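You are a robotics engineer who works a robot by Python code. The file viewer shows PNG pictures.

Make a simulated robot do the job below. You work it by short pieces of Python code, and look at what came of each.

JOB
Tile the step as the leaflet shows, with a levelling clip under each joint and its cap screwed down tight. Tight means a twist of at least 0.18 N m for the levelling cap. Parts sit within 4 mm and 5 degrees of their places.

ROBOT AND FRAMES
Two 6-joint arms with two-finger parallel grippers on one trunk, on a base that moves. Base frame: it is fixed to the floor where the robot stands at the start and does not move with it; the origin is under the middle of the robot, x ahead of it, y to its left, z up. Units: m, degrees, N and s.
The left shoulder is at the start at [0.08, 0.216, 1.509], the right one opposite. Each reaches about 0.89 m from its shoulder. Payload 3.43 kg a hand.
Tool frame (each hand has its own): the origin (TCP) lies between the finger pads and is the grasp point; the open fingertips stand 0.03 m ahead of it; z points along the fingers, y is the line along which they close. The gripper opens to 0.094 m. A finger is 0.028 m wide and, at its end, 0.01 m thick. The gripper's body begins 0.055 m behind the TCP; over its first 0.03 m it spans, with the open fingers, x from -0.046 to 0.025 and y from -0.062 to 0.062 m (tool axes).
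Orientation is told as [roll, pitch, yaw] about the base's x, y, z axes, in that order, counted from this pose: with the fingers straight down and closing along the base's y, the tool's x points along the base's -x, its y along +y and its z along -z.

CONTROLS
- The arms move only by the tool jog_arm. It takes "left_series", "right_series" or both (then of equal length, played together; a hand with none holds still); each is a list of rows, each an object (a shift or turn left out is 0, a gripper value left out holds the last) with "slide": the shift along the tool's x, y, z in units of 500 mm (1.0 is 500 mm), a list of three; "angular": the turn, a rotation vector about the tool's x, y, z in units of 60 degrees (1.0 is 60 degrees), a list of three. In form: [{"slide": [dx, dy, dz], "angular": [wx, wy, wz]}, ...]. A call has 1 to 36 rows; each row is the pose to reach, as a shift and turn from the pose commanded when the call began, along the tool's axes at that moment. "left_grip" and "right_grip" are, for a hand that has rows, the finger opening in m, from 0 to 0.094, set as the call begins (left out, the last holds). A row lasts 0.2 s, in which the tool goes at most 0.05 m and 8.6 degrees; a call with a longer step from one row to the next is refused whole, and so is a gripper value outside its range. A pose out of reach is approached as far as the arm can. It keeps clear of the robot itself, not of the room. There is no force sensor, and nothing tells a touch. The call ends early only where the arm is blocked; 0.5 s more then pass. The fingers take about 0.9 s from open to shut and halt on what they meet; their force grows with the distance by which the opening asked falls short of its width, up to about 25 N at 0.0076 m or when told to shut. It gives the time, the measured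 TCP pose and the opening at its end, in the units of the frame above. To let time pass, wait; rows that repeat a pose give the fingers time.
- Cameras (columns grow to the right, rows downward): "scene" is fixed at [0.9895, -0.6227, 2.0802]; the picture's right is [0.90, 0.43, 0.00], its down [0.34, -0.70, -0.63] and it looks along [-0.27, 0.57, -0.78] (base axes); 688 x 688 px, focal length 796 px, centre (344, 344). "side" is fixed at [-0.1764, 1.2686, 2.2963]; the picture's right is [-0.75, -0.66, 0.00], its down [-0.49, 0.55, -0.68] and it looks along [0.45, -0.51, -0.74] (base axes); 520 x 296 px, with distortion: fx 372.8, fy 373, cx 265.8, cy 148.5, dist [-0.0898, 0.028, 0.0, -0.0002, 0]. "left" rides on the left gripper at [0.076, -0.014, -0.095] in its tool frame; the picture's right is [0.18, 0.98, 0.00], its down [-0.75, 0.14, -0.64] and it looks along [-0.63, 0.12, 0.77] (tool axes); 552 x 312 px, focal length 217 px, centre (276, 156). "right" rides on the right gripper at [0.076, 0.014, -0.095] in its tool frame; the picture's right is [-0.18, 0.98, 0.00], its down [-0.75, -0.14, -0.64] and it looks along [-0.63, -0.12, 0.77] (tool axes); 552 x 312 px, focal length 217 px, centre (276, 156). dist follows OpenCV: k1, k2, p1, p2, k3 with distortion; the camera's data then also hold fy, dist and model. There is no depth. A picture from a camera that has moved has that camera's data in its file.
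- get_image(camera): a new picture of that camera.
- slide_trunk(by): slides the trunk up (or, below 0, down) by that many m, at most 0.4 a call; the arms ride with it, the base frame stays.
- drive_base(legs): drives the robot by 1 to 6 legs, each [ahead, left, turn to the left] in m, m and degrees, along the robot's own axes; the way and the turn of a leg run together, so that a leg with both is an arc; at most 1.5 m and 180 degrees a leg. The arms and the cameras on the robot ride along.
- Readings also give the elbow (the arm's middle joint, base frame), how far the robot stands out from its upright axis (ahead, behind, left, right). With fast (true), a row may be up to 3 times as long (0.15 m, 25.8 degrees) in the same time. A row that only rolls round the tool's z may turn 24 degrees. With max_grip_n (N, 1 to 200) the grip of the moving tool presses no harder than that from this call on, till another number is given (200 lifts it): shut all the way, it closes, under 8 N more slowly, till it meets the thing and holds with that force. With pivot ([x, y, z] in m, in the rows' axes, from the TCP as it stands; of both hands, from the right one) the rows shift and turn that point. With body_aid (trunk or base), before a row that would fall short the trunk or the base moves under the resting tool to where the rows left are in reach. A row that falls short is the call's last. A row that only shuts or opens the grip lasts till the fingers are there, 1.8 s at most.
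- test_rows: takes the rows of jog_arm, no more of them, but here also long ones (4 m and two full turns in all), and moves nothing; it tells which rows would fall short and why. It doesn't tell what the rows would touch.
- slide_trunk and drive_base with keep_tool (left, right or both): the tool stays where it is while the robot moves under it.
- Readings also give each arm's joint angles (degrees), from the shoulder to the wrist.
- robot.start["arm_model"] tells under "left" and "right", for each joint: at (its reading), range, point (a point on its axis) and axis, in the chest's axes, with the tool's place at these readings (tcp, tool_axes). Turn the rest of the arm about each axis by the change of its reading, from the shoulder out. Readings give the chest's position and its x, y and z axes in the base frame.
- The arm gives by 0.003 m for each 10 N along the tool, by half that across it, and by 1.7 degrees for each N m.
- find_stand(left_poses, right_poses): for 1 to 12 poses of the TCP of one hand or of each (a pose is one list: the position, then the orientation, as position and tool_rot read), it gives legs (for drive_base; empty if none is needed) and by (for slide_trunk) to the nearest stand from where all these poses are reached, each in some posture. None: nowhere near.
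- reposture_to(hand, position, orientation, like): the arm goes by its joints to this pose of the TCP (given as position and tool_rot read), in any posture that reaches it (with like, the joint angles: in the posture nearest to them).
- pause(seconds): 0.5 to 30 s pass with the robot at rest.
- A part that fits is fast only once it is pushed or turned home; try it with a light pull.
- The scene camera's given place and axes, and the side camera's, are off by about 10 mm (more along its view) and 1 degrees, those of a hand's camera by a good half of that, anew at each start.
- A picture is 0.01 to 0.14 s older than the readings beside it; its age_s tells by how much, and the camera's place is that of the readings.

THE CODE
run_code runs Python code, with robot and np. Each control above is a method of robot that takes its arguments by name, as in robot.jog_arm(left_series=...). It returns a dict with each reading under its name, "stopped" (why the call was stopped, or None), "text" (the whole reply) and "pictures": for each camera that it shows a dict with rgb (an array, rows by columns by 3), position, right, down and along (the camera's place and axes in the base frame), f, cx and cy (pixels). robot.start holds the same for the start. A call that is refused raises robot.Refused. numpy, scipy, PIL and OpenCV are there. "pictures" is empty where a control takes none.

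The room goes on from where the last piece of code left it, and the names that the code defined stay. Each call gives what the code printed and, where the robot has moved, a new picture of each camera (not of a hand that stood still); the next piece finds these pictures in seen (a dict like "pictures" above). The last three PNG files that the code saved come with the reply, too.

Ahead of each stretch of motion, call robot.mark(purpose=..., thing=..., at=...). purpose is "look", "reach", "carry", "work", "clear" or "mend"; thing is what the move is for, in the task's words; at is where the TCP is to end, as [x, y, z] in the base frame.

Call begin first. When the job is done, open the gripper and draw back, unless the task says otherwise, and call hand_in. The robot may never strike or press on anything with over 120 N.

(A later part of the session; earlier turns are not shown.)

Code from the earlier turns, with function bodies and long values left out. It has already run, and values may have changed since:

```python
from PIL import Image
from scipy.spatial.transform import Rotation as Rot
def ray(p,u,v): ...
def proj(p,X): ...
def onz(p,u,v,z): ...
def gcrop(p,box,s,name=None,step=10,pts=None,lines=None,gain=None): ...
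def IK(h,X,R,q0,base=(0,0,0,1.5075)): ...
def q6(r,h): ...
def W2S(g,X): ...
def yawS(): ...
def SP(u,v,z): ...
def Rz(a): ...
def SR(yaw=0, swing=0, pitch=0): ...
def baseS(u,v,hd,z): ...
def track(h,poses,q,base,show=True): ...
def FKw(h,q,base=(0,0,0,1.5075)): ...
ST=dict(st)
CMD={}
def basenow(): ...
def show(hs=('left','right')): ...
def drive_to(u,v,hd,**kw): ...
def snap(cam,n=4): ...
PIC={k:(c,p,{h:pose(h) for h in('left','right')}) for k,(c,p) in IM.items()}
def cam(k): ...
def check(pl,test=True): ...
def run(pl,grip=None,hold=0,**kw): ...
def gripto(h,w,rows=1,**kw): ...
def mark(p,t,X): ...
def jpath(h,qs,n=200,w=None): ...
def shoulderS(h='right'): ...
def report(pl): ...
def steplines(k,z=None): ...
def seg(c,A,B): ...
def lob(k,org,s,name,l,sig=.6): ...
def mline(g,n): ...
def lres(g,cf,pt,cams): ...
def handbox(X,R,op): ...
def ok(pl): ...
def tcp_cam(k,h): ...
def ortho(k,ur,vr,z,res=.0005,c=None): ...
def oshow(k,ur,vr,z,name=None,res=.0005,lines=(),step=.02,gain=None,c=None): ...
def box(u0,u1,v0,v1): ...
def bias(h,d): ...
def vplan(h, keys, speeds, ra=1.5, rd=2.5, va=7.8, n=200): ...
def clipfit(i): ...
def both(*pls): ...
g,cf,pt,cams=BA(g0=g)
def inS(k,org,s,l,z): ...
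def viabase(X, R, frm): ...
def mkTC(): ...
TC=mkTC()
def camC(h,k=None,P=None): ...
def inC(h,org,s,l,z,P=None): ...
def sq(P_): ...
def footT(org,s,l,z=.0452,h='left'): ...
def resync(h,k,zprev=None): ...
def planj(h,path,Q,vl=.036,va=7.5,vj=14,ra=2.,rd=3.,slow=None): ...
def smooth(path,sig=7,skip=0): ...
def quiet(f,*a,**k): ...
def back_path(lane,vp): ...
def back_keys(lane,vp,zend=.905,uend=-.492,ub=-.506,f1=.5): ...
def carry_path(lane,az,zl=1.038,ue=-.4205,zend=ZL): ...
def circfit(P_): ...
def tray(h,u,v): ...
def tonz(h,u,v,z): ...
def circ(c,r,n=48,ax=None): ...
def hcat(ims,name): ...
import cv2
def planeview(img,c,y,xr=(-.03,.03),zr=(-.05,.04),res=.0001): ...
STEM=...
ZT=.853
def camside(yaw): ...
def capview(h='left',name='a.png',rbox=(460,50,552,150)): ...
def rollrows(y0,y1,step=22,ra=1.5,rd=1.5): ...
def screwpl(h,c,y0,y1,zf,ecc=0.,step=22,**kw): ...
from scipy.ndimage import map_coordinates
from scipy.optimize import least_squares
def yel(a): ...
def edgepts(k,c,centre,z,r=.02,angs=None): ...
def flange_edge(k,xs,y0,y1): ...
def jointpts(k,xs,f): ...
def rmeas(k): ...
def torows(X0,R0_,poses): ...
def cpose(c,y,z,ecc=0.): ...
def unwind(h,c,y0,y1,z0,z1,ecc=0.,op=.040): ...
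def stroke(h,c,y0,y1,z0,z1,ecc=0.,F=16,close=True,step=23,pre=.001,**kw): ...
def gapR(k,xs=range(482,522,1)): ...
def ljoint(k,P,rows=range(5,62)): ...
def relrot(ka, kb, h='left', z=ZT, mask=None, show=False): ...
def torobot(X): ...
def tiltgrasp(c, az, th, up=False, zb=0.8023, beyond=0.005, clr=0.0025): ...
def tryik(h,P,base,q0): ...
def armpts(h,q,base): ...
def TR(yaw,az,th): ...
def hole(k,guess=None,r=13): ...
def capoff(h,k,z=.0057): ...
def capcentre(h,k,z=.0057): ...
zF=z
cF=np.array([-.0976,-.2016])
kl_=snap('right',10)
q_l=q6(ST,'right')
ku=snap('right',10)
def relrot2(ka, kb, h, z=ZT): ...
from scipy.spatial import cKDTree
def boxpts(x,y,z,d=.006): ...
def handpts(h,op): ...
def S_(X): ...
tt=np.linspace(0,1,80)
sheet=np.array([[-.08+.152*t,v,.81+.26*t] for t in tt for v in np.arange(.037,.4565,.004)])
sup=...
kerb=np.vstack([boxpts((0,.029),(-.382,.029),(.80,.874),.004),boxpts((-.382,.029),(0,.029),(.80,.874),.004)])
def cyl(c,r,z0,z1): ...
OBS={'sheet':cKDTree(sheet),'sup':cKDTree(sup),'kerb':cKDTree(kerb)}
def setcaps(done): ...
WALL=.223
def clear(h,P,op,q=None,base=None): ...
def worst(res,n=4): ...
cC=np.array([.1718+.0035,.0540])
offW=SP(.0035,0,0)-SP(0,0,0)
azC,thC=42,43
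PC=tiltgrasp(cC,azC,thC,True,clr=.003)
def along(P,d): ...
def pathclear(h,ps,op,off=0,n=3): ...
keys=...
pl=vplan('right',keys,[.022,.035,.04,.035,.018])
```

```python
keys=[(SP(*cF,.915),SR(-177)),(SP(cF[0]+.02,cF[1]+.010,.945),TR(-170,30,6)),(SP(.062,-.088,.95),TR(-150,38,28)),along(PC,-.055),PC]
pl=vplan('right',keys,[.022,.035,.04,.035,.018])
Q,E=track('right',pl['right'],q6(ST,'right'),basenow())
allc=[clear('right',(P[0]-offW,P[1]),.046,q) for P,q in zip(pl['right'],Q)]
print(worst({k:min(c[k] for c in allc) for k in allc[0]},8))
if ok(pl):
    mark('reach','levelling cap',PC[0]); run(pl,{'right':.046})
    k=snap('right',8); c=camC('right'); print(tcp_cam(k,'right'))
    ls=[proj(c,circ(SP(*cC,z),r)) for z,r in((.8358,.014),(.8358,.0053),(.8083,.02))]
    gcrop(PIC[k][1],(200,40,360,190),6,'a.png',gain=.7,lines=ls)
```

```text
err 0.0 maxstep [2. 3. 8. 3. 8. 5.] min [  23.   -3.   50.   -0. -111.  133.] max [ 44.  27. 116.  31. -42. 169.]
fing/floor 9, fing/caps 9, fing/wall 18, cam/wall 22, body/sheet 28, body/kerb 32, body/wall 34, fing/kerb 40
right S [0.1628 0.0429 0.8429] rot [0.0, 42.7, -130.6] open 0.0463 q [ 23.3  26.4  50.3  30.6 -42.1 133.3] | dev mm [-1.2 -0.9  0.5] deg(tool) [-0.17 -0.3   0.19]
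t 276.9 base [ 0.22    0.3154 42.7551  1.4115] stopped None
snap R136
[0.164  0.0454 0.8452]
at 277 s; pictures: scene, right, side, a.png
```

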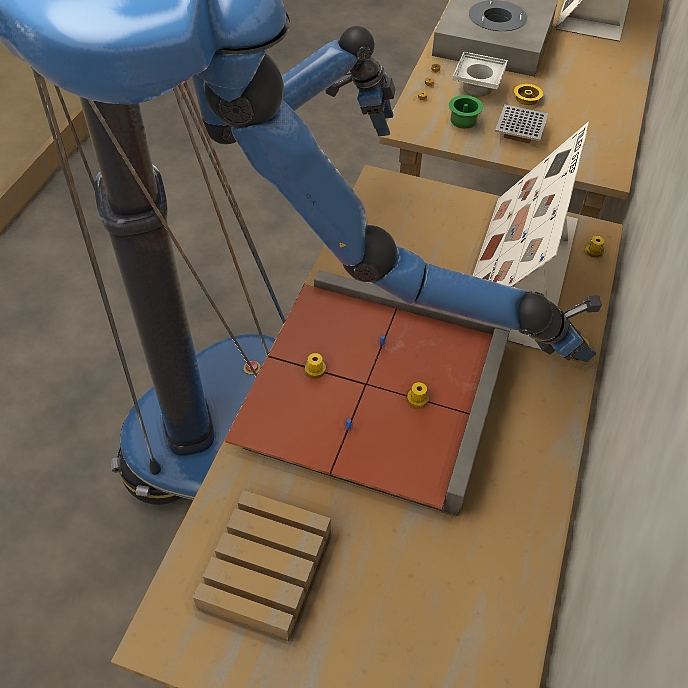

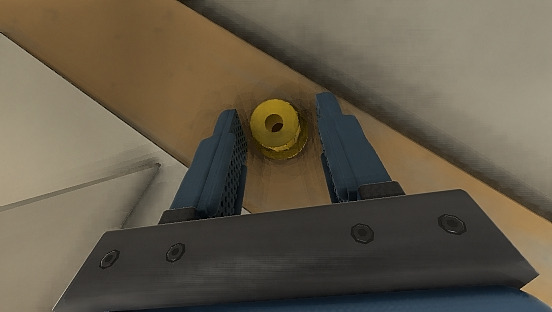

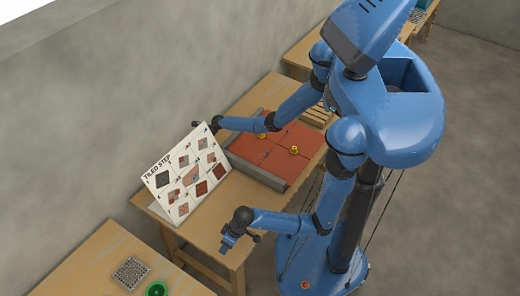

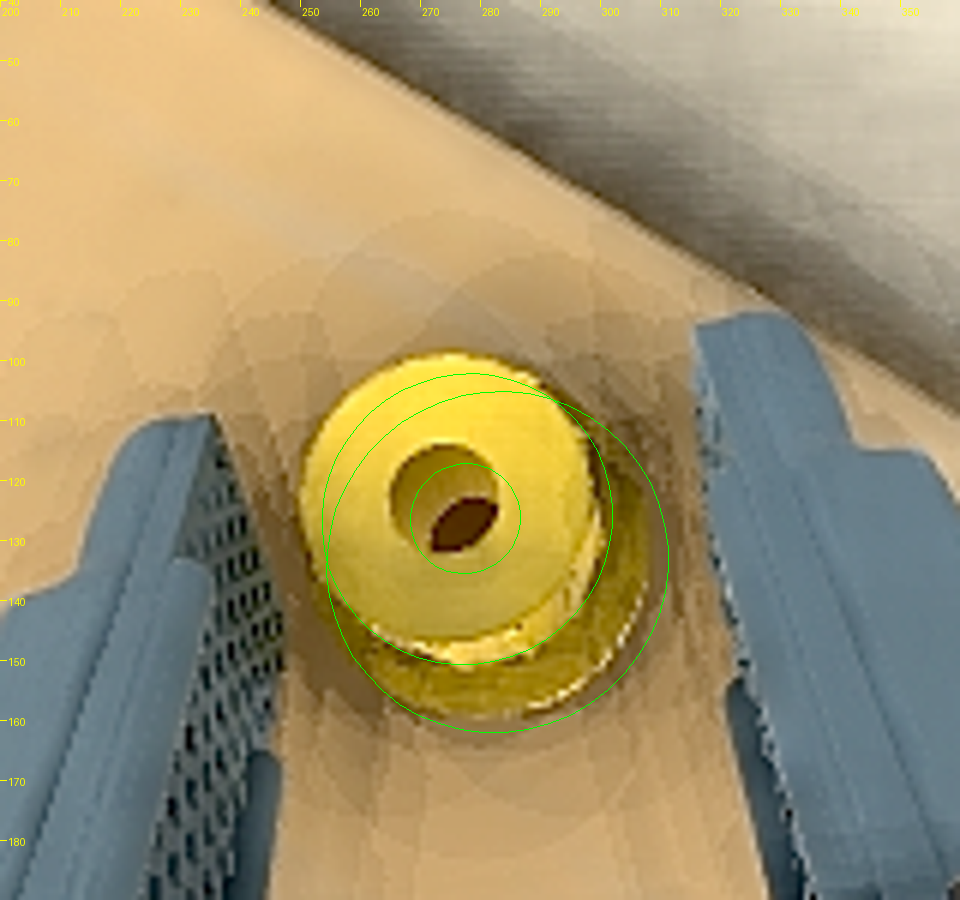

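```python
c=camC('right'); Xm=onz(c,274.2,123,.8358); Xc,Rc=CMD['right']; print(Rc.T@(Xm-Xc), Rc.T@(SP(*cC,.8358)-Xc))
d=Rc.T@(Xm-SP(*cC,.8358)); fw=SP(np.cos(np.radians(azC)),np.sin(np.radians(azC)),0)-SP(0,0,0)
T=(Xc+Rc@np.array([0,d[1]+.0002,0])+fw*.001,Rc)
mark('reach','levelling cap',T[0])
run({'right':[T]*5},{'right':0.},max_grip_n=20)
kC=snap('right',10)
gcrop(PIC[kC][1],(230,80,330,175),9,'a.png',gain=.7)
```

```text
[ 0.0082 -0.0016  0.0167] [ 0.0065 -0.      0.0152]
right S [0.1624 0.0456 0.8437] rot [0.2, 43.3, -130.3] open 0.0272 q [ 23.2  26.3  50.1  30.8 -41.6 133.1] | dev mm [-1.5  0.   1.3] deg(tool) [-0.17  0.3  -0.03]
t 277.9 base [ 0.2199  0.3153 42.7551  1.4115] stopped None
snap R137
at 278 s; pictures: scene, right, side, a.png
```

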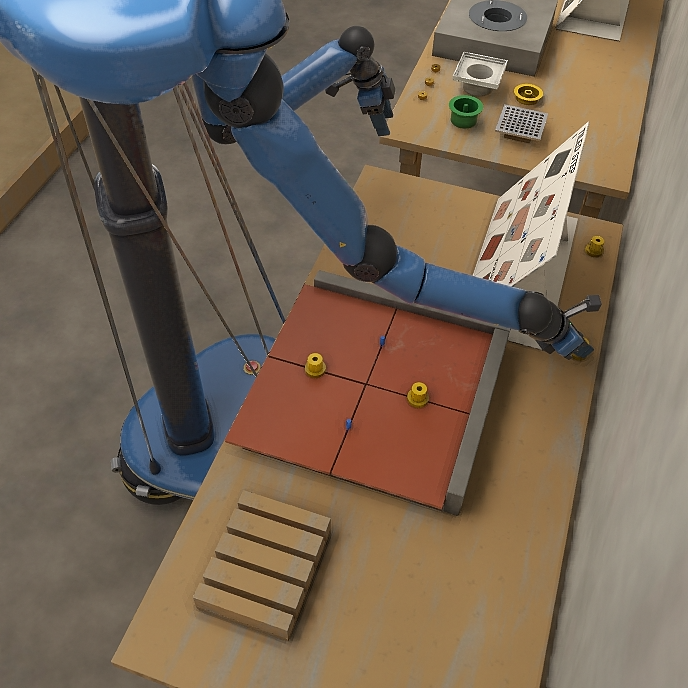

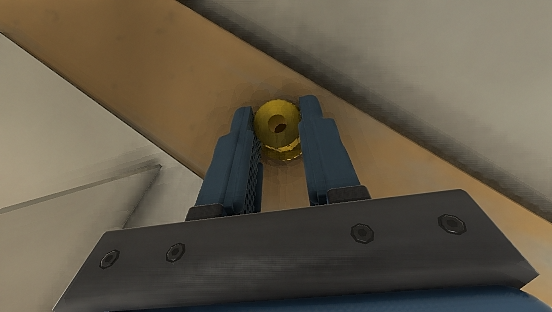

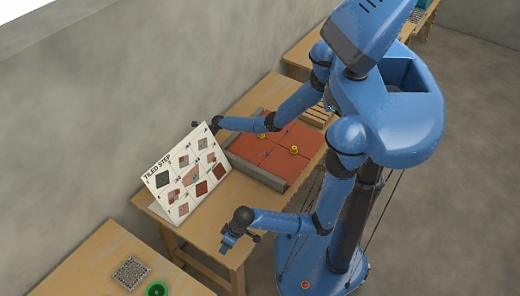

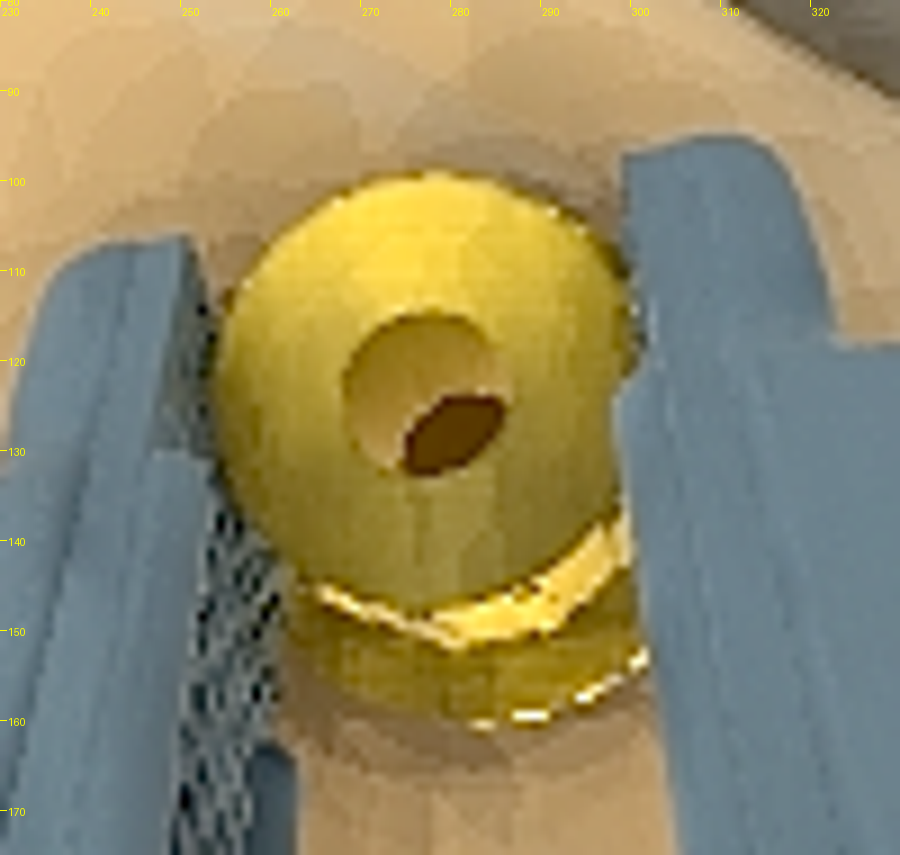

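```python
c=camC('right'); Xc,Rc=CMD['right']
capC_top=Rc.T@(onz(c,277.1,123.7,.8346)-Xc); capC_ax=Rc.T@np.array([0,0,1.]); print(capC_top,capC_ax)
ks=snap('scene',4); kd=snap('side',4)
a=oshow('sc116',(-1.6,.3),(-.6,1.5),0.0,res=.003,step=.2)
b_=oshow('sd115',(-1.6,.3),(-.6,1.5),0.0,res=.003,step=.2)
hcat([a,b_],'a.png')
a=oshow('sc116',(-1.3,-.3),(-.6,.4),0.28,res=.0015,step=.1,lines=[circ((-.84,-.13,0),.33),circ((-.84,-.13,0),.38)])
b_=oshow('sd115',(-1.3,-.3),(-.6,.4),0.28,res=.0015,step=.1,lines=[circ((-.84,-.13,0),.33),circ((-.84,-.13,0),.38)])
hcat([a,b_],'b.png')
Image.fromarray(PIC[kd][1]['rgb']).resize((1300,740),Image.BICUBIC).save('c.png')
```

```text
[ 0.0071 -0.0001  0.0173] [ 0.682   0.     -0.7314]
snap sc138
snap sd139
at 278 s; pictures: a.png, b.png, c.png
```

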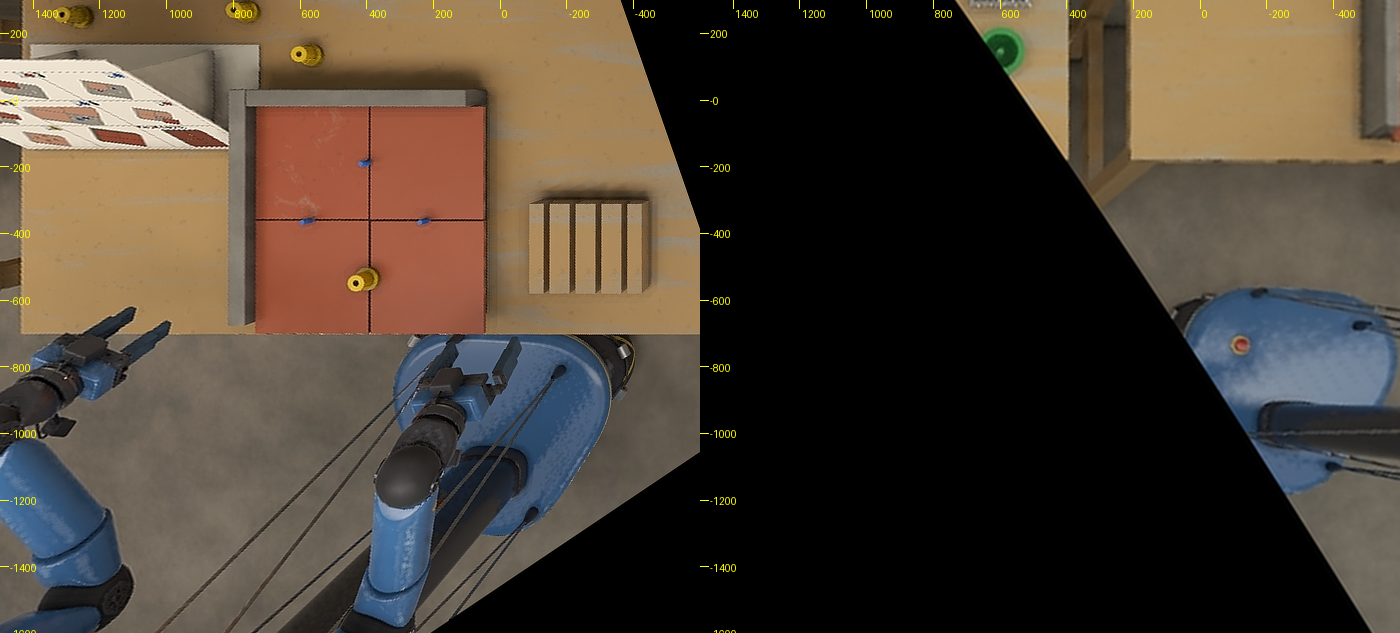

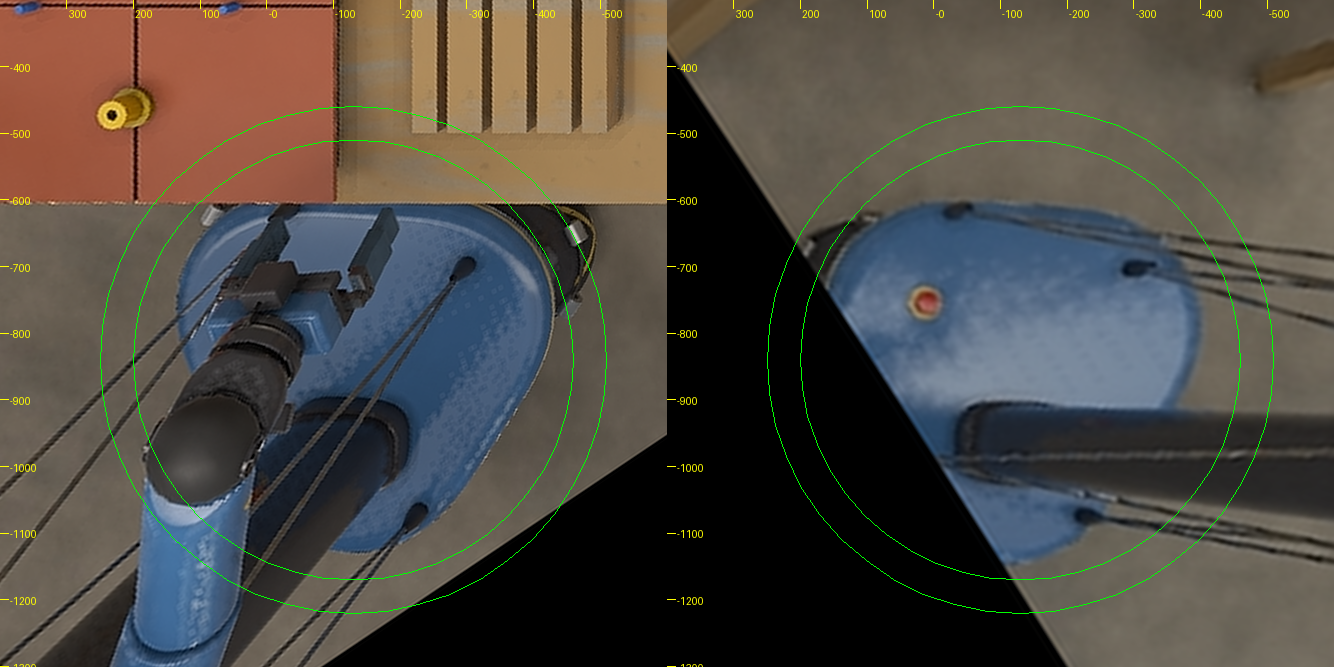

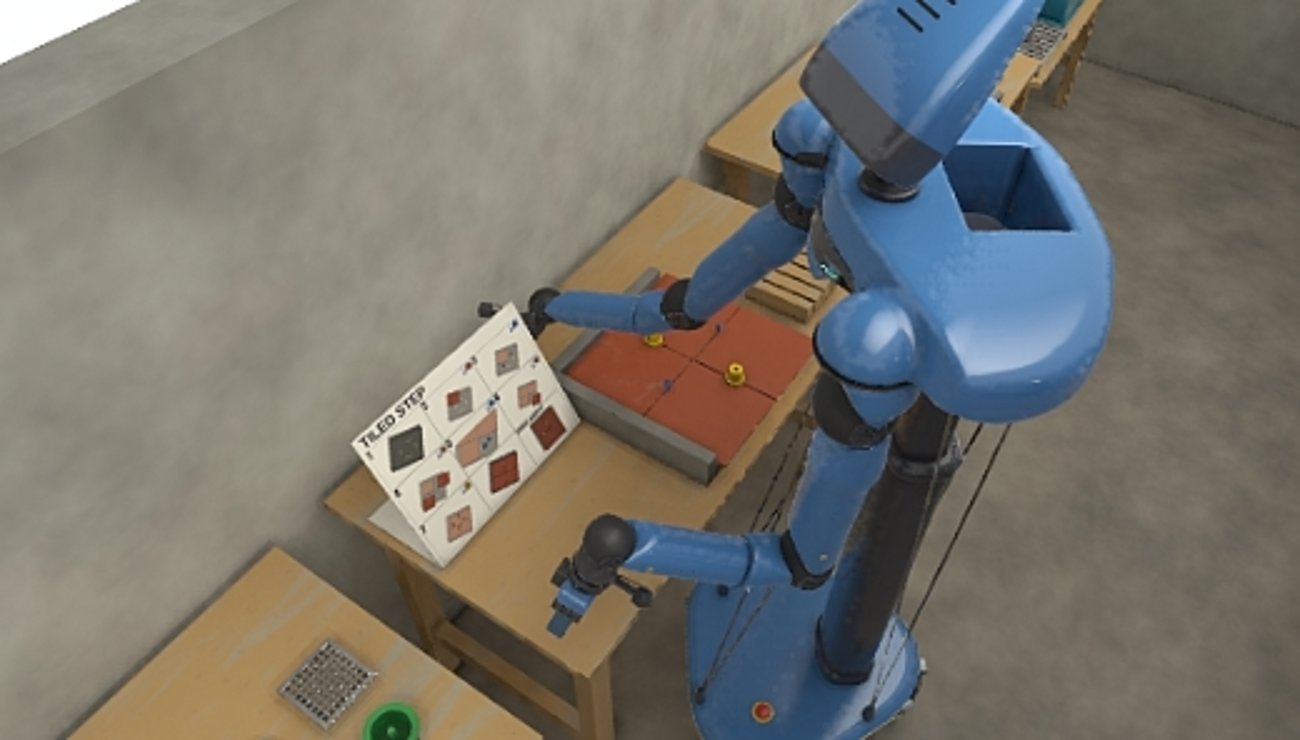

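```python
STD=(-.74,.50,-60); zD=1.26; BD=baseS(*STD,zD)
cD=np.array([.1632,.3617])
for az in(-50,-58,-65,-72):
    for th in(45,50,55,60):
        P=tiltgrasp(cD,az,th,True,clr=.003); q,e=IK('left',*P,np.array([60,42,47,52,-68,105.]),BD)
        print(az,th,q.round(0),round(e,3),worst({k:v for k,v in clear('left',P,.046,q,BD).items() if k!='fing/floor'},5))
```

```text
-50 45 [ 55.  39.  55.  34. -63. 128.] 0.0 fore/sheet -10, body/sup 1, fing/sup 2, wrist/sheet 12, fing/wall 25
-50 50 [ 56.  37.  56.  39. -60. 125.] 0.0 fore/sheet -0, body/sup 0, fing/sup 1, wrist/sheet 16, fing/wall 25
-50 55 [ 57.  35.  56.  45. -57. 120.] 0.0 body/sup 0, fing/sup 1, fore/sheet 9, wrist/sheet 24, fing/wall 26
-50 60 [ 57.  34.  56.  52. -54. 114.] 0.0 body/sup 1, fing/sup 2, fore/sheet 17, body/floor 23, fing/wall 27
-58 45 [ 56.  43.  47.  39. -66. 117.] 0.0 body/sup 0, fore/sheet 3, fing/sup 6, fing/wall 24, body/wall 26
-58 50 [ 57.  41.  48.  45. -64. 114.] 0.0 body/sup 1, fing/sup 6, fore/sheet 14, fing/wall 24, body/wall 30
-58 55 [ 58.  40.  48.  51. -61. 109.] 0.0 body/sup 1, fing/sup 6, fore/sheet 24, fing/wall 25, body/floor 31
-58 60 [ 59.  39.  46.  58. -59. 104.] 0.0 body/sup 1, fing/sup 6, body/floor 23, fing/wall 25, fore/sheet 32
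-65 45 [ 57.  48.  37.  43. -68. 108.] 0.0 body/sup 2, fing/sup 12, fore/sheet 13, body/wall 19, fing/wall 23
-65 50 [ 58.  47.  37.  48. -66. 104.] 0.0 body/sup 2, fing/sup 12, body/wall 22, fing/wall 24, fore/sheet 24
-65 55 [ 59.  46.  36.  55. -65.  99.] 0.0 body/sup 6, fing/sup 11, body/wall 24, fing/wall 24, body/floor 31
-65 60 [ 60.  46.  33.  62. -63.  93.] 0.0 fing/sup 11, body/sup 11, body/floor 23, fing/wall 25, body/wall 27
-72 45 [ 58.  61.  12.  48. -64.  92.] 0.001 body/sup 4, body/wall 12, fing/sup 16, fore/sheet 19, fing/wall 21
-72 50 [ 59.  59.  12.  54. -64.  88.] 0.009 body/sup 9, body/wall 14, fing/sup 16, fing/wall 22, cam/wall 30
-72 55 [ 60.  58.  12.  60. -63.  83.] 0.024 body/sup 15, body/wall 16, fing/sup 16, fing/wall 23, body/floor 31
-72 60 [ 61.  57.  12.  65. -63.  79.] 0.046 fing/sup 16, body/wall 18, body/sup 21, body/floor 23, fing/wall 23
at 278 s; pictures: none, as the robot has not moved
```

```python
c=cam('sc116')
def sl(c,a,b): return proj(c,np.array([SP(*a),SP(*b)]))
ls=[sl(c,(.10,v,.805),(.072,v,1.07)) for v in(.123,.374)]+[sl(c,(.072,.037,1.07),(.072,.456,1.07)),sl(c,(-.08,.456,.81),(.072,.456,1.07)),sl(c,(-.08,.037,.81),(.072,.037,1.07)),sl(c,(.111,.037,.805),(.111,.456,.805)),sl(c,(.21,.0,.802),(.21,.475,.802)),sl(c,(.21,.475,.802),(-.2,.475,.802))]
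a=gcrop(PIC['sc116'][1],(450,110,640,360),4,gain=.9,step=20)
b_=gcrop(PIC['sc116'][1],(450,110,640,360),4,gain=.9,step=20,lines=ls)
hcat([a,b_],'a.png')
c=cam('sd139')
ls=[sl(c,(.10,v,.805),(.072,v,1.07)) for v in(.123,.374)]+[sl(c,(.072,.037,1.07),(.072,.456,1.07)),sl(c,(-.08,.456,.81),(.072,.456,1.07)),sl(c,(-.08,.456,.805),(.111,.456,.805)),sl(c,(.111,.037,.805),(.111,.456,.805)),sl(c,(.21,.0,.802),(.21,.475,.802)),sl(c,(.21,.475,.802),(-.2,.475,.802))]
a=gcrop(PIC['sd139'][1],(115,110,245,240),5.5,gain=.9,step=20)
b_=gcrop(PIC['sd139'][1],(115,110,245,240),5.5,gain=.9,step=20,lines=ls)
hcat([a,b_],'b.png')
c=camC('right')
ls=[sl(c,(.10+.0035,.123,.805),(.09+.0035,.123,.9))]
gcrop(PIC[kC][1],(0,60,220,260),5,'c.png',gain=.9,step=20,lines=ls)
```

```text
at 278 s; pictures: a.png, b.png, c.png
```

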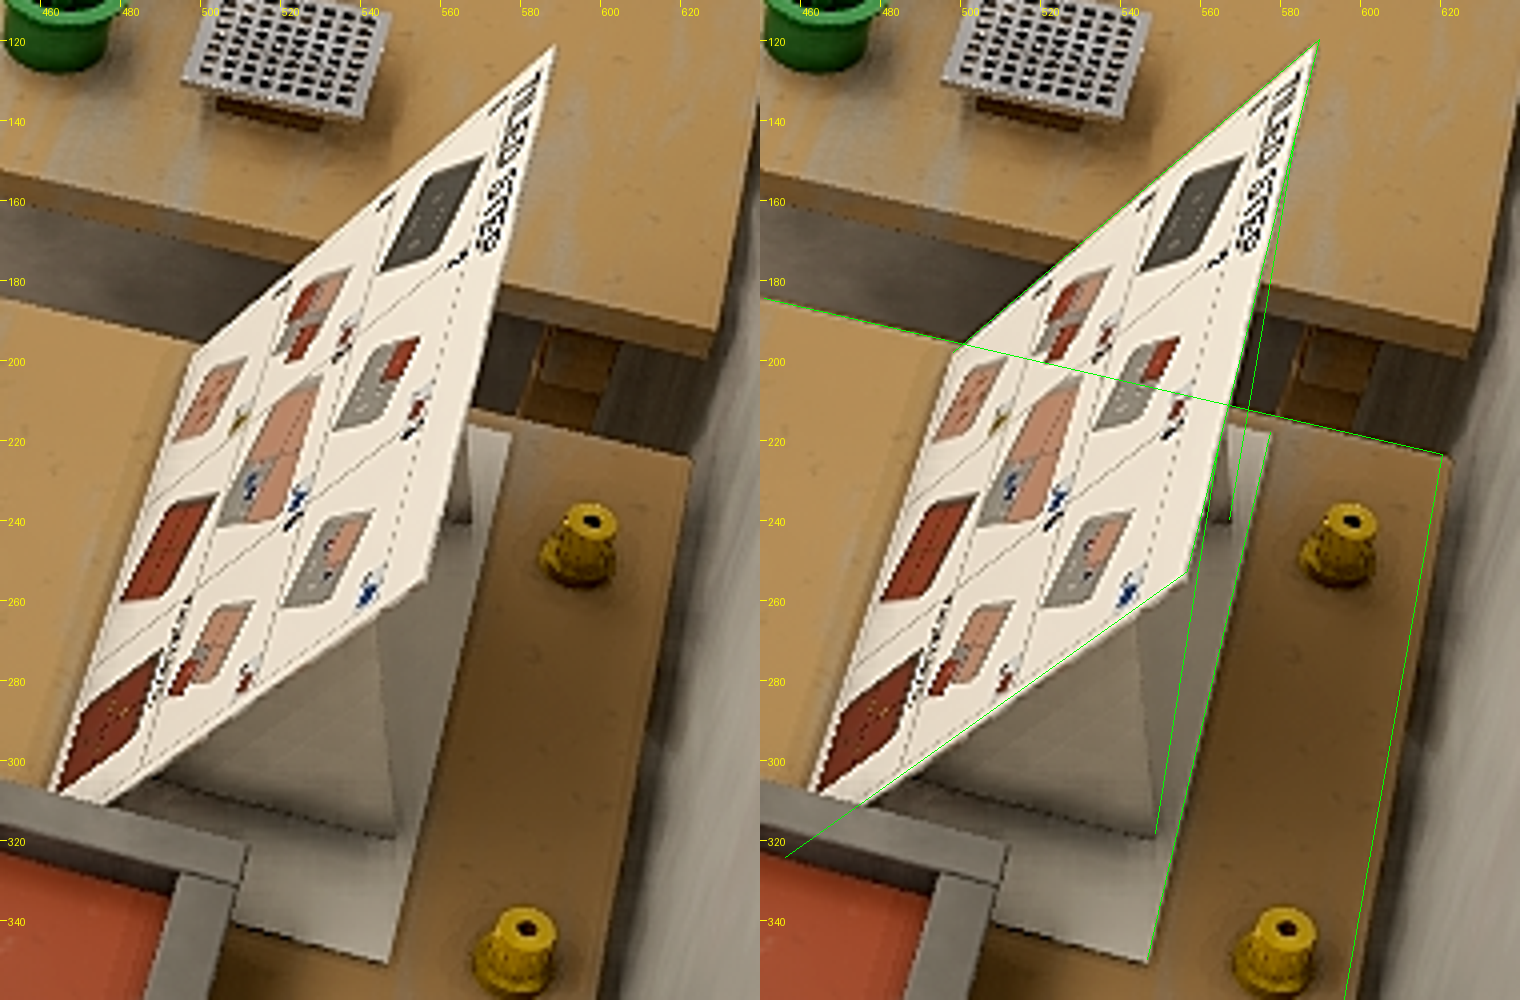

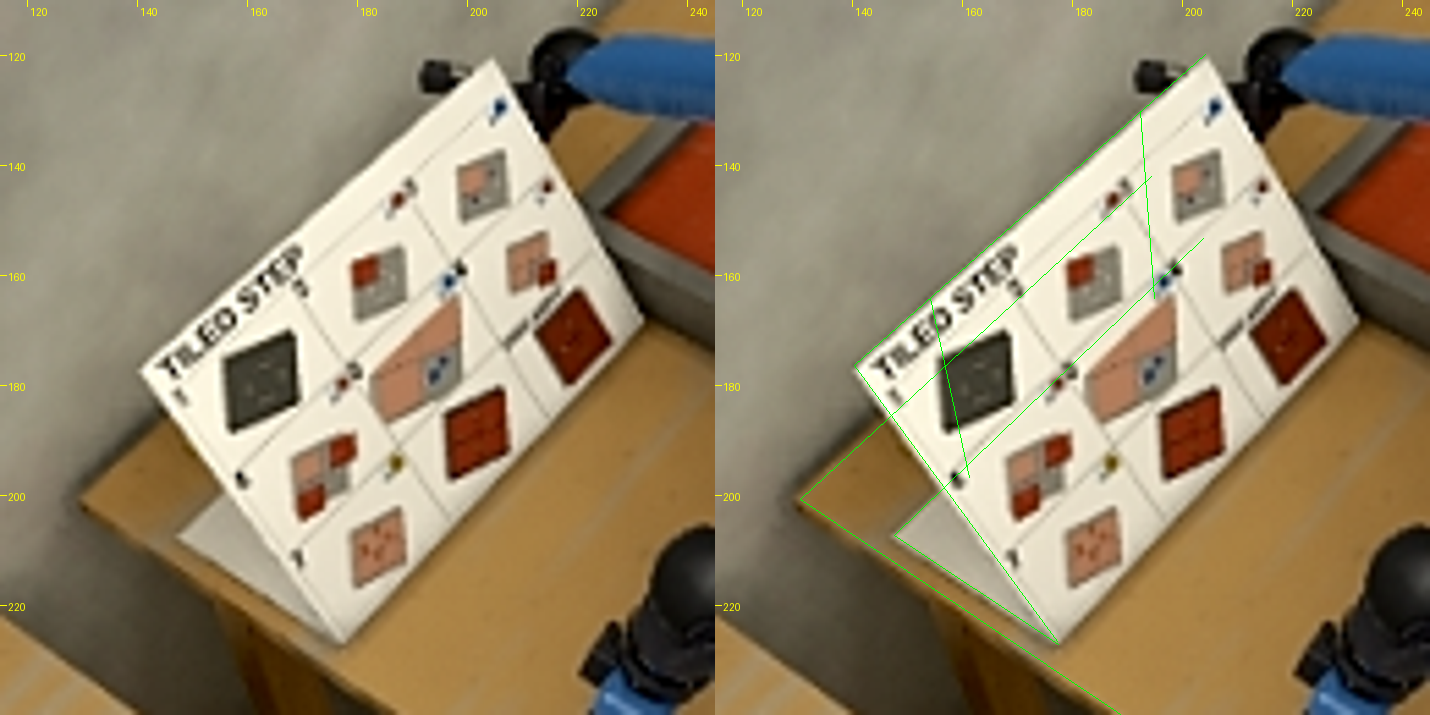

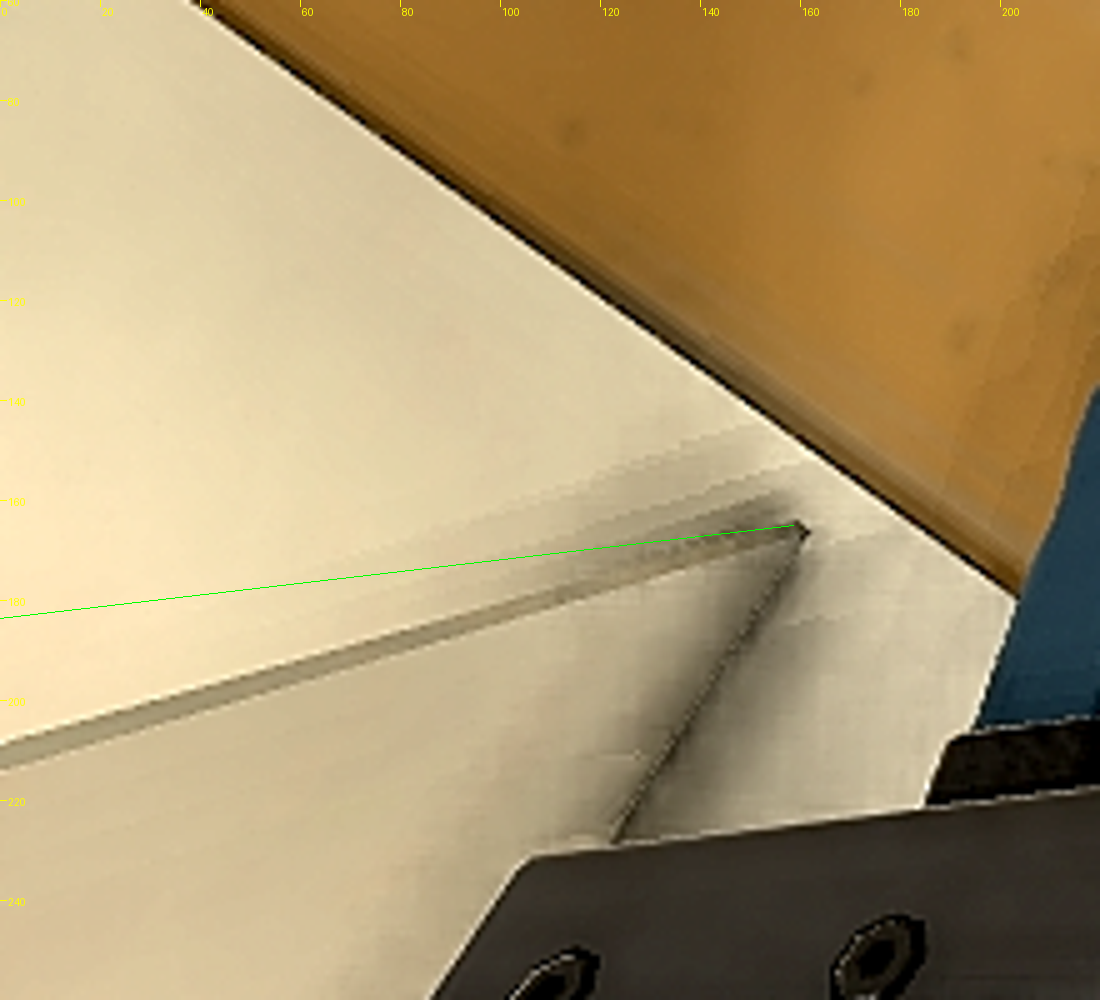

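```python
def onv(c,u,v,vv):
    o,d=ray(c,u,v); a=W2S(g,o); b_=W2S(g,o+d); t=(vv-a[1])/(b_[1]-a[1]); return a+t*(b_-a)
c=cam('sc116'); A=onv(c,543.8,266,.121); B_=onv(c,549,319.3,.121); print(A,B_,onv(c,566,224,.372),onv(c,567.8,240,.372), onv(camC('right'),0,211,.123),onv(camC('right'),160,165,.123))
sl_=(A[0]-B_[0])/(A[2]-B_[2]); print(sl_)
sup=np.array([[(-.08+.152*t)*(1-s)+(.101+sl_*(.26*t))*s,v,.81+.26*t] for t in tt for s in np.linspace(0,1,40) for v in(.123,.372,.376) if .101+sl_*.26*t>-.08+.152*t])
OBS['sup']=cKDTree(sup); WALL=.222
for az in(-60,-65,-70):
    for th in(50,55,60):
        P=tiltgrasp(cD,az,th,True,clr=.003); q,e=IK('left',*P,np.array([60,42,47,52,-68,105.]),BD)
        print(az,th,q.round(0),round(e,3),worst({k:v for k,v in clear('left',P,.042,q,BD).items() if k!='fing/floor'},5))
```

```text
[0.0589 0.121  0.9505] [0.1009 0.121  0.8045] [0.086  0.372  0.8519] [0.1006 0.372  0.8069] [0.0806 0.123  0.8842] [0.1037 0.123  0.8037]
-0.2880035851936424
-60 50 [ 57.  43.  45.  46. -64. 111.] 0.0 body/sup 3, fing/sup 13, fore/sheet 17, fing/wall 25, body/wall 26
-60 55 [ 59.  42.  45.  52. -62. 106.] 0.0 body/sup 4, fing/sup 12, fing/wall 25, fore/sheet 27, body/wall 29
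-60 60 [ 59.  41.  43.  59. -61. 101.] 0.0 body/sup 4, fing/sup 11, body/floor 23, fing/wall 26, body/wall 32
-65 50 [ 58.  47.  37.  48. -66. 104.] 0.0 body/sup 9, fing/sup 17, body/wall 21, fore/sheet 24, fing/wall 25
-65 55 [ 59.  46.  36.  55. -65.  99.] 0.0 body/sup 9, fing/sup 16, body/wall 23, fing/wall 25, body/floor 31
-65 60 [ 60.  46.  33.  62. -63.  93.] 0.0 body/sup 11, fing/sup 15, body/floor 23, fing/wall 25, body/wall 26
-70 50 [ 59.  54.  24.  51. -66.  94.] 0.0 body/sup 14, body/wall 15, fing/sup 19, fing/wall 23, fore/sheet 29
-70 55 [ 60.  56.  17.  59. -64.  87.] 0.0 body/sup 15, body/wall 17, fing/sup 19, fing/wall 24, body/floor 31
-70 60 [ 61.  56.  12.  66. -63.  80.] 0.018 body/sup 18, fing/sup 18, body/wall 19, body/floor 23, fing/wall 25
at 278 s; pictures: none, as the robot has not moved
```

```python
STD=(-.735,.50,-60); zD=1.235; BD=baseS(*STD,zD); azD,thD=-68,55
PD=tiltgrasp(cD,azD,thD,True,clr=.003,beyond=.004); qD,e=IK('left',*PD,np.array([60,42,47,52,-68,105.]),BD); print(qD.round(0),e,worst(clear('left',PD,.042,qD,BD),6))
dz=basenow()[3]-zD
PL0=(SP(-.05,.555,.99),SR(-50+180,0,-50)); q0,e=IK('left',*PL0,np.array([70,10,100,40,-60,130.]),BD); print(q0.round(0),e,worst(clear('left',PL0,.042,q0,BD)))
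pa,Q=jpath('left',[q6(ST,'left'),q0]); pa=[CMD['left']]+pa[1:]
plL=planj('left',pa,Q,vl=.042,va=8.0); print(len(plL['left']),[W2S(g,p[0]).round(2) for p in plL['left'][::4]])
X_=W2S(g,CMD['right'][0]); RC=CMD['right'][1]
keys=[(SP(X_[0]-.004,X_[1]-.004,X_[2]+.018),RC),(SP(.128,.0,.905),RC),(SP(.055,-.085,.975),RC),(SP(-.06,-.075,1.115),SR(46+180,0,-43))]
plR=vplan('right',keys,[.02,.03,.04,.042])
Q,E=track('right',plR['right'],q6(ST,'right'),basenow())
allc=[clear('right',(P[0]-offW,P[1]),.028,q) for P,q in zip(plR['right'],Q)]
print(worst({k:min(c[k] for c in allc) for k in allc[0]},8))
pl=both(plL,plR); check(pl,False); print(ok(pl))
```

```text
[ 60.  46.  41.  54. -70. 101.] 1.409098367402719e-07 fing/floor 9, body/sup 13, fing/sup 17, body/wall 20, fing/wall 25, body/floor 31
[  81.   18.  121.   50. -109.  140.] 3.0017563945095085e-07 fing/sheet 86, fing/sup 149, fing/floor 158, cam/sheet 161
30 [array([-0.38,  0.46,  0.97]), array([-0.4 ,  0.5 ,  0.99]), array([-0.43,  0.55,  1.01]), array([-0.47,  0.59,  1.04]), array([-0.53,  0.62,  1.07]), array([-0.59,  0.65,  1.1 ]), array([-0.66,  0.66,  1.13]), array([-0.73,  0.66,  1.16])]
  err 0.0 maxstep [ 4.  4. 10.  2.  6.  3.] min [  23.   -1.   52.   27. -106.  134.] max [ 41.  26. 140.  34. -43. 148.]
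fing/floor 15, cam/wall 23, fing/wall 24, body/sheet 32, body/wall 34, body/kerb 35, fore/sheet 44, wrist/sheet 47
left 30 rows  err 0.0 maxstep [3. 1. 0. 2. 0. 7.] min [   7.   -3.  120.    2. -109.  -32.] max [ 81.  18. 121.  50. -97. 140.]
   end q [  81.   18.  121.   50. -109.  140.]
right 30 rows  err 0.0 maxstep [ 4.  4. 10.  2.  6.  3.] min [  23.   -1.   52.   27. -106.  134.] max [ 41.  26. 140.  34. -43. 148.]
   end q [  41.   -1.  140.   34. -106.  148.]
left hand would fall short: row 24, 25, 26, 27, 28, 29, 30 (row 24: joint 5 at its end (1 is at the shoulder); short by 0.019 m and 301.0 degrees; another posture of the arm reaches the last pose; with body_aid the robot looks for a place from which the rows are in reach)
False
at 278 s; pictures: scene, side
```

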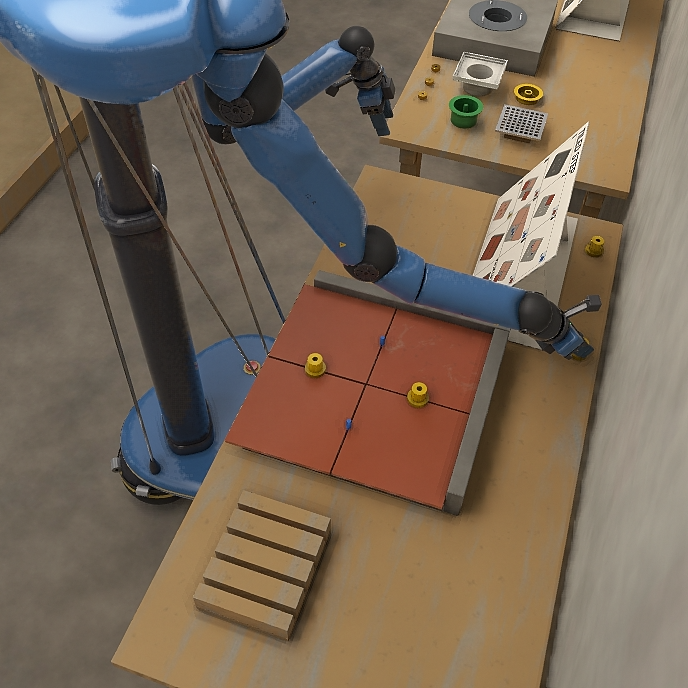

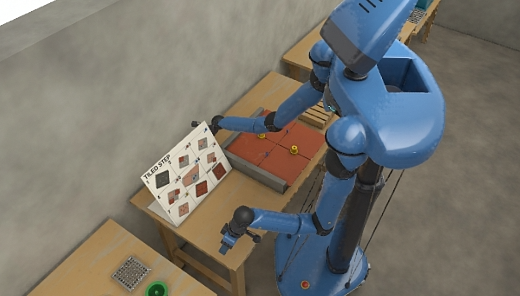

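```python
def torows(X0,R0_,poses):
    rows=[];prev=np.zeros(3)
    for X,R in poses:
        rv=Rot.from_matrix(R0_.T@R).as_rotvec(); a=np.linalg.norm(rv)
        if a>1e-6:
            alt=rv*(a-2*np.pi)/a
            if np.linalg.norm(alt-prev)<np.linalg.norm(rv-prev): rv=alt
        prev=rv
        rows.append({'slide':list(map(float,R0_.T@(X-X0)/.5)),'angular':list(map(float,np.degrees(rv)/60))})
    return rows
print(ok(pl))
A=np.array([r['angular'] for r in torows(*CMD['left'],pl['left'])])*60; print(np.linalg.norm(np.diff(A,axis=0),axis=1).round(1))
```

```text
True
[5.9 7.9 7.9 7.9 7.9 7.9 7.9 7.9 7.9 7.9 7.9 7.9 7.9 7.9 7.9 7.9 7.9 7.9 7.9 7.9 8.  8.  8.  8.1 8.2 8.3 7.  4.3 1.4]
at 278 s; pictures: scene, side
```

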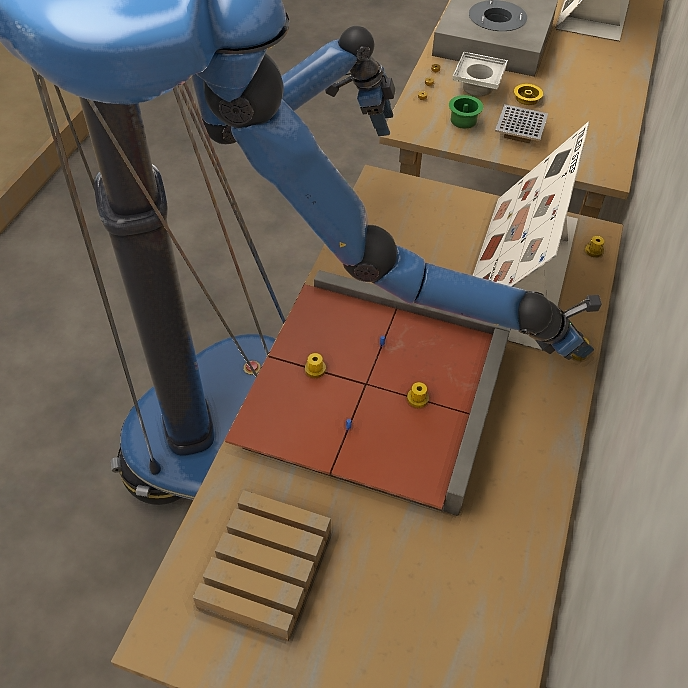

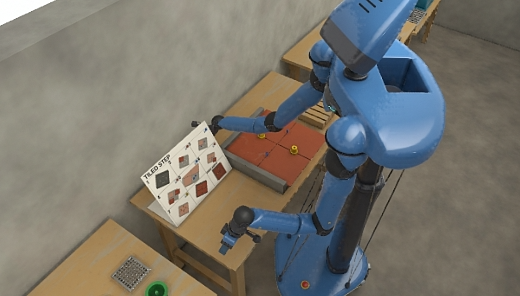

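```python
mark('carry','levelling cap',pl['right'][-1][0]); run(pl,{'left':.042})
def sweep(stand,n=10,ops={'left':.042,'right':.028}):
    b=basenow(); t=baseS(*stand,b[3]); d=Rz(b[2]).T@[t[0]-b[0],t[1]-b[1],0]; th=np.radians(t[2]-b[2])
    V=lambda a:np.array([[np.sin(a),-(1-np.cos(a))],[1-np.cos(a),np.sin(a)]])/th
    d2=np.linalg.solve(V(th),d[:2])
    for f in np.linspace(0,1,n+1):
        p=np.array(b[:2])+Rz(b[2])[:2,:2]@(V(th*f)@d2); B_=(p[0],p[1],b[2]+np.degrees(th*f),b[3]); hd=B_[2]-yawS(); pS=W2S(g,[*p,0])[:2]
        lob=[pS+.25*np.array([np.cos(np.radians(hd+a)),np.sin(np.radians(hd+a))]) for a in(60,-60,180)]
        legs=[(-.37,.356),(-.37,.418),(-.37,.66),(-.37,.72),(-.37,-.69)]
        s='%.1f base %s %.0f legs %.0f |'%(f,pS.round(2),hd,1000*min(np.hypot(*(l-np.array(q)))-.12 for l in lob for q in legs))
        for h in('left','right'):
            q=q6(ST,h); P=FKw(h,q,B_); s+=' %s %s %s |'%(h[0],W2S(g,P[0]).round(2),worst({k:v for k,v in clear(h,P,ops[h],q,B_).items()},1))
        print(s)
sweep(STD)
k=snap('right',6); gcrop(PIC[k][1],(230,80,330,175),6,'a.png',gain=.7)
```

```text
left S [-0.7295  0.657   1.1676] rot [-0.4, 50.1, -127.7] open 0.0423 q [  81.    18.4  121.7   50.1 -109.3  139.7] | dev mm [ 0.1 -0.9  1.1] deg(tool) [0.05 0.1  0.29]
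right S [-0.0618 -0.076   1.1154] rot [-0.2, 42.9, -126.6] open 0.0271 q [  40.7   -0.8  139.9   33.8 -106.1  147.9] | dev mm [-1.8 -1.   0.4] deg(tool) [ 0.03 -0.1   0.19]
t 284.2 base [ 0.22    0.3153 42.7551  1.4115] stopped None
0.0 base [-0.61 -0.02] 35 legs 175 | l [-0.73  0.66  1.17] fing/floor 335 | r [-0.06 -0.08  1.11] upper/caps 130 |
0.1 base [-0.66  0.01] 26 legs 169 | l [-0.67  0.7   1.17] fing/floor 335 | r [-0.13 -0.13  1.11] upper/caps 172 |
0.2 base [-0.71  0.06] 16 legs 163 | l [-0.6   0.73  1.17] fing/floor 335 | r [-0.2  -0.18  1.11] fing/caps 208 |
0.3 base [-0.74  0.1 ] 7 legs 154 | l [-0.52  0.75  1.17] fing/floor 335 | r [-0.28 -0.21  1.11] fing/caps 197 |
0.4 base [-0.77  0.16] -3 legs 145 | l [-0.44  0.76  1.17] fing/floor 335 | r [-0.37 -0.23  1.11] fing/caps 202 |
0.5 base [-0.79  0.21] -12 legs 131 | l [-0.37  0.76  1.17] fing/floor 335 | r [-0.46 -0.23  1.11] fing/caps 236 |
0.6 base [-0.8   0.27] -22 legs 111 | l [-0.29  0.74  1.17] fing/floor 335 | r [-0.54 -0.22  1.11] fing/floor 281 |
0.7 base [-0.8   0.33] -31 legs 90 | l [-0.22  0.71  1.17] fing/floor 335 | r [-0.63 -0.2   1.11] fing/floor 281 |
0.8 base [-0.79  0.39] -41 legs 67 | l [-0.16  0.67  1.17] fing/sheet 289 | r [-0.71 -0.16  1.11] fing/floor 281 |
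0.9 base [-0.76  0.45] -50 legs 44 | l [-0.1   0.62  1.17] fing/sheet 222 | r [-0.78 -0.11  1.11] fing/floor 281 |
1.0 base [-0.73  0.5 ] -60 legs 21 | l [-0.05  0.56  1.17] fing/sheet 154 | r [-0.84 -0.05  1.11] fing/floor 281 |
snap R140
at 284 s; pictures: scene, right, left, side, a.png
```

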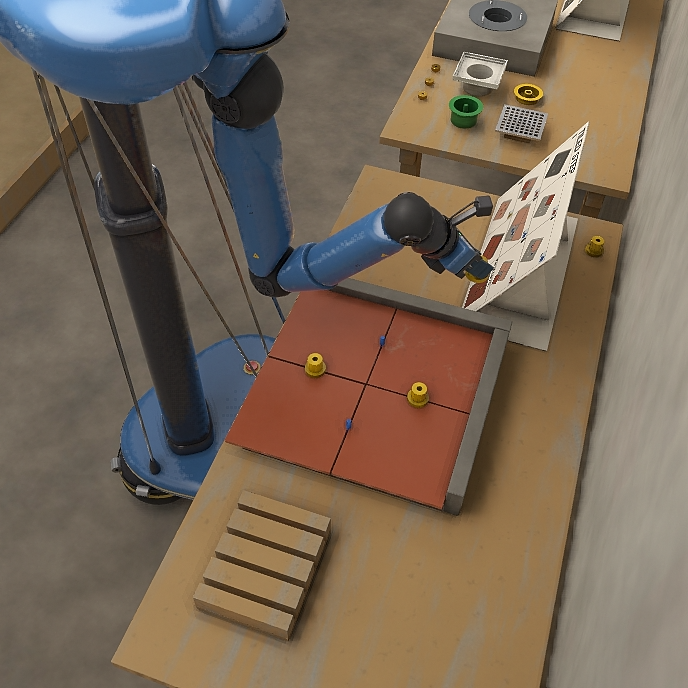

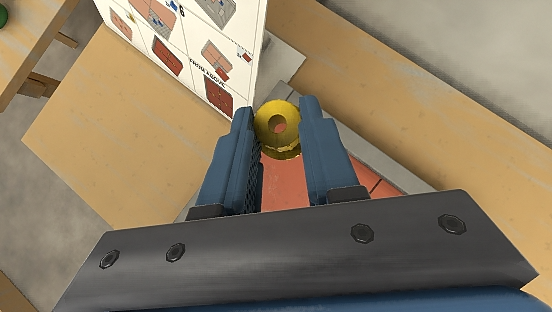

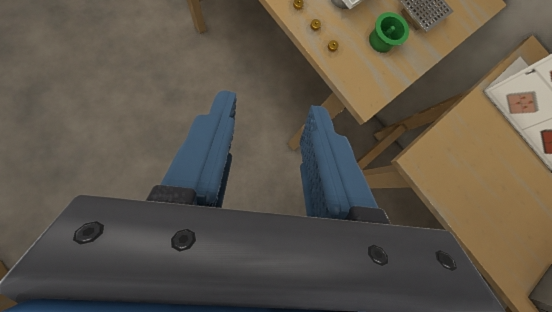

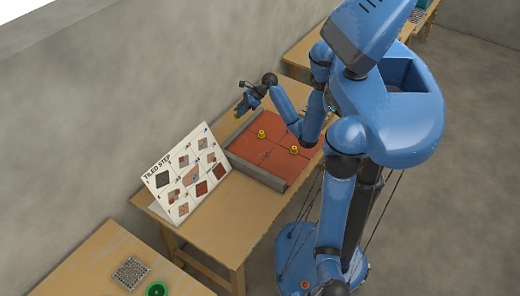

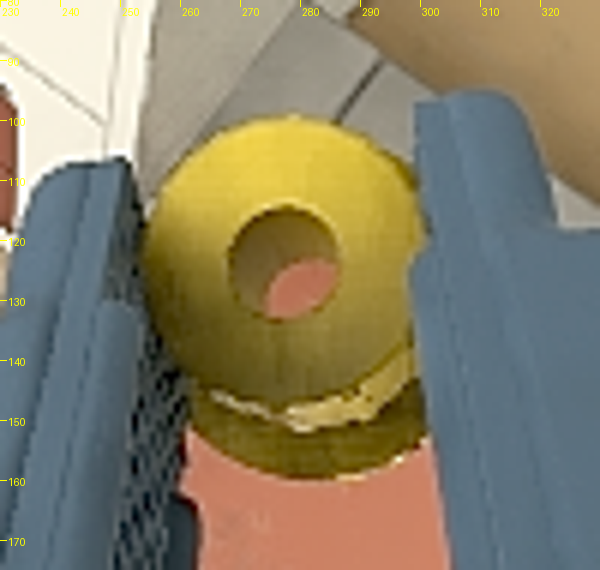

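```python
ks2=snap('scene',12)
a=oshow('sc78',(-.43,.02),(-.43,.02),ZT,res=.0007,lines=[box(-.403,0,-.403,0)])
b_=oshow(ks2,(-.43,.02),(-.43,.02),ZT,res=.0007,lines=[box(-.403,0,-.403,0)])
hcat([a,b_],'a.png')
STD=(-.74,.52,-60); BD=baseS(*STD,zD)
mark('reach','levelling cap',FKw('left',q6(ST,'left'),baseS(*STD,basenow()[3]))[0])
drive_to(*STD); show(); print(shoulderS('left'))
```

```text
snap sc141
wanted [  0.0231   0.8332 -52.3475] leg [-0.2694  0.5619] -95.10251029739202
left S [-0.0593  0.5716  1.1673] rot [0.1, 49.9, 137.6] open 0.0423 q [  81.    18.5  121.6   50.2 -109.6  139.9] | dev mm [0. 0. 0.] deg(tool) [0. 0. 0.]
right S [-0.8484 -0.0291  1.1133] rot [-0.4, 42.9, 138.3] open 0.0271 q [  40.7   -0.8  139.9   33.8 -106.1  147.9] | dev mm [0. 0. 0.] deg(tool) [0. 0. 0.]
t 289.1 base [  0.02     0.8293 -52.3612   1.4103] stopped None
[-0.5171  0.5552  1.4105]
at 289 s; pictures: scene, right, left, side, a.png
```

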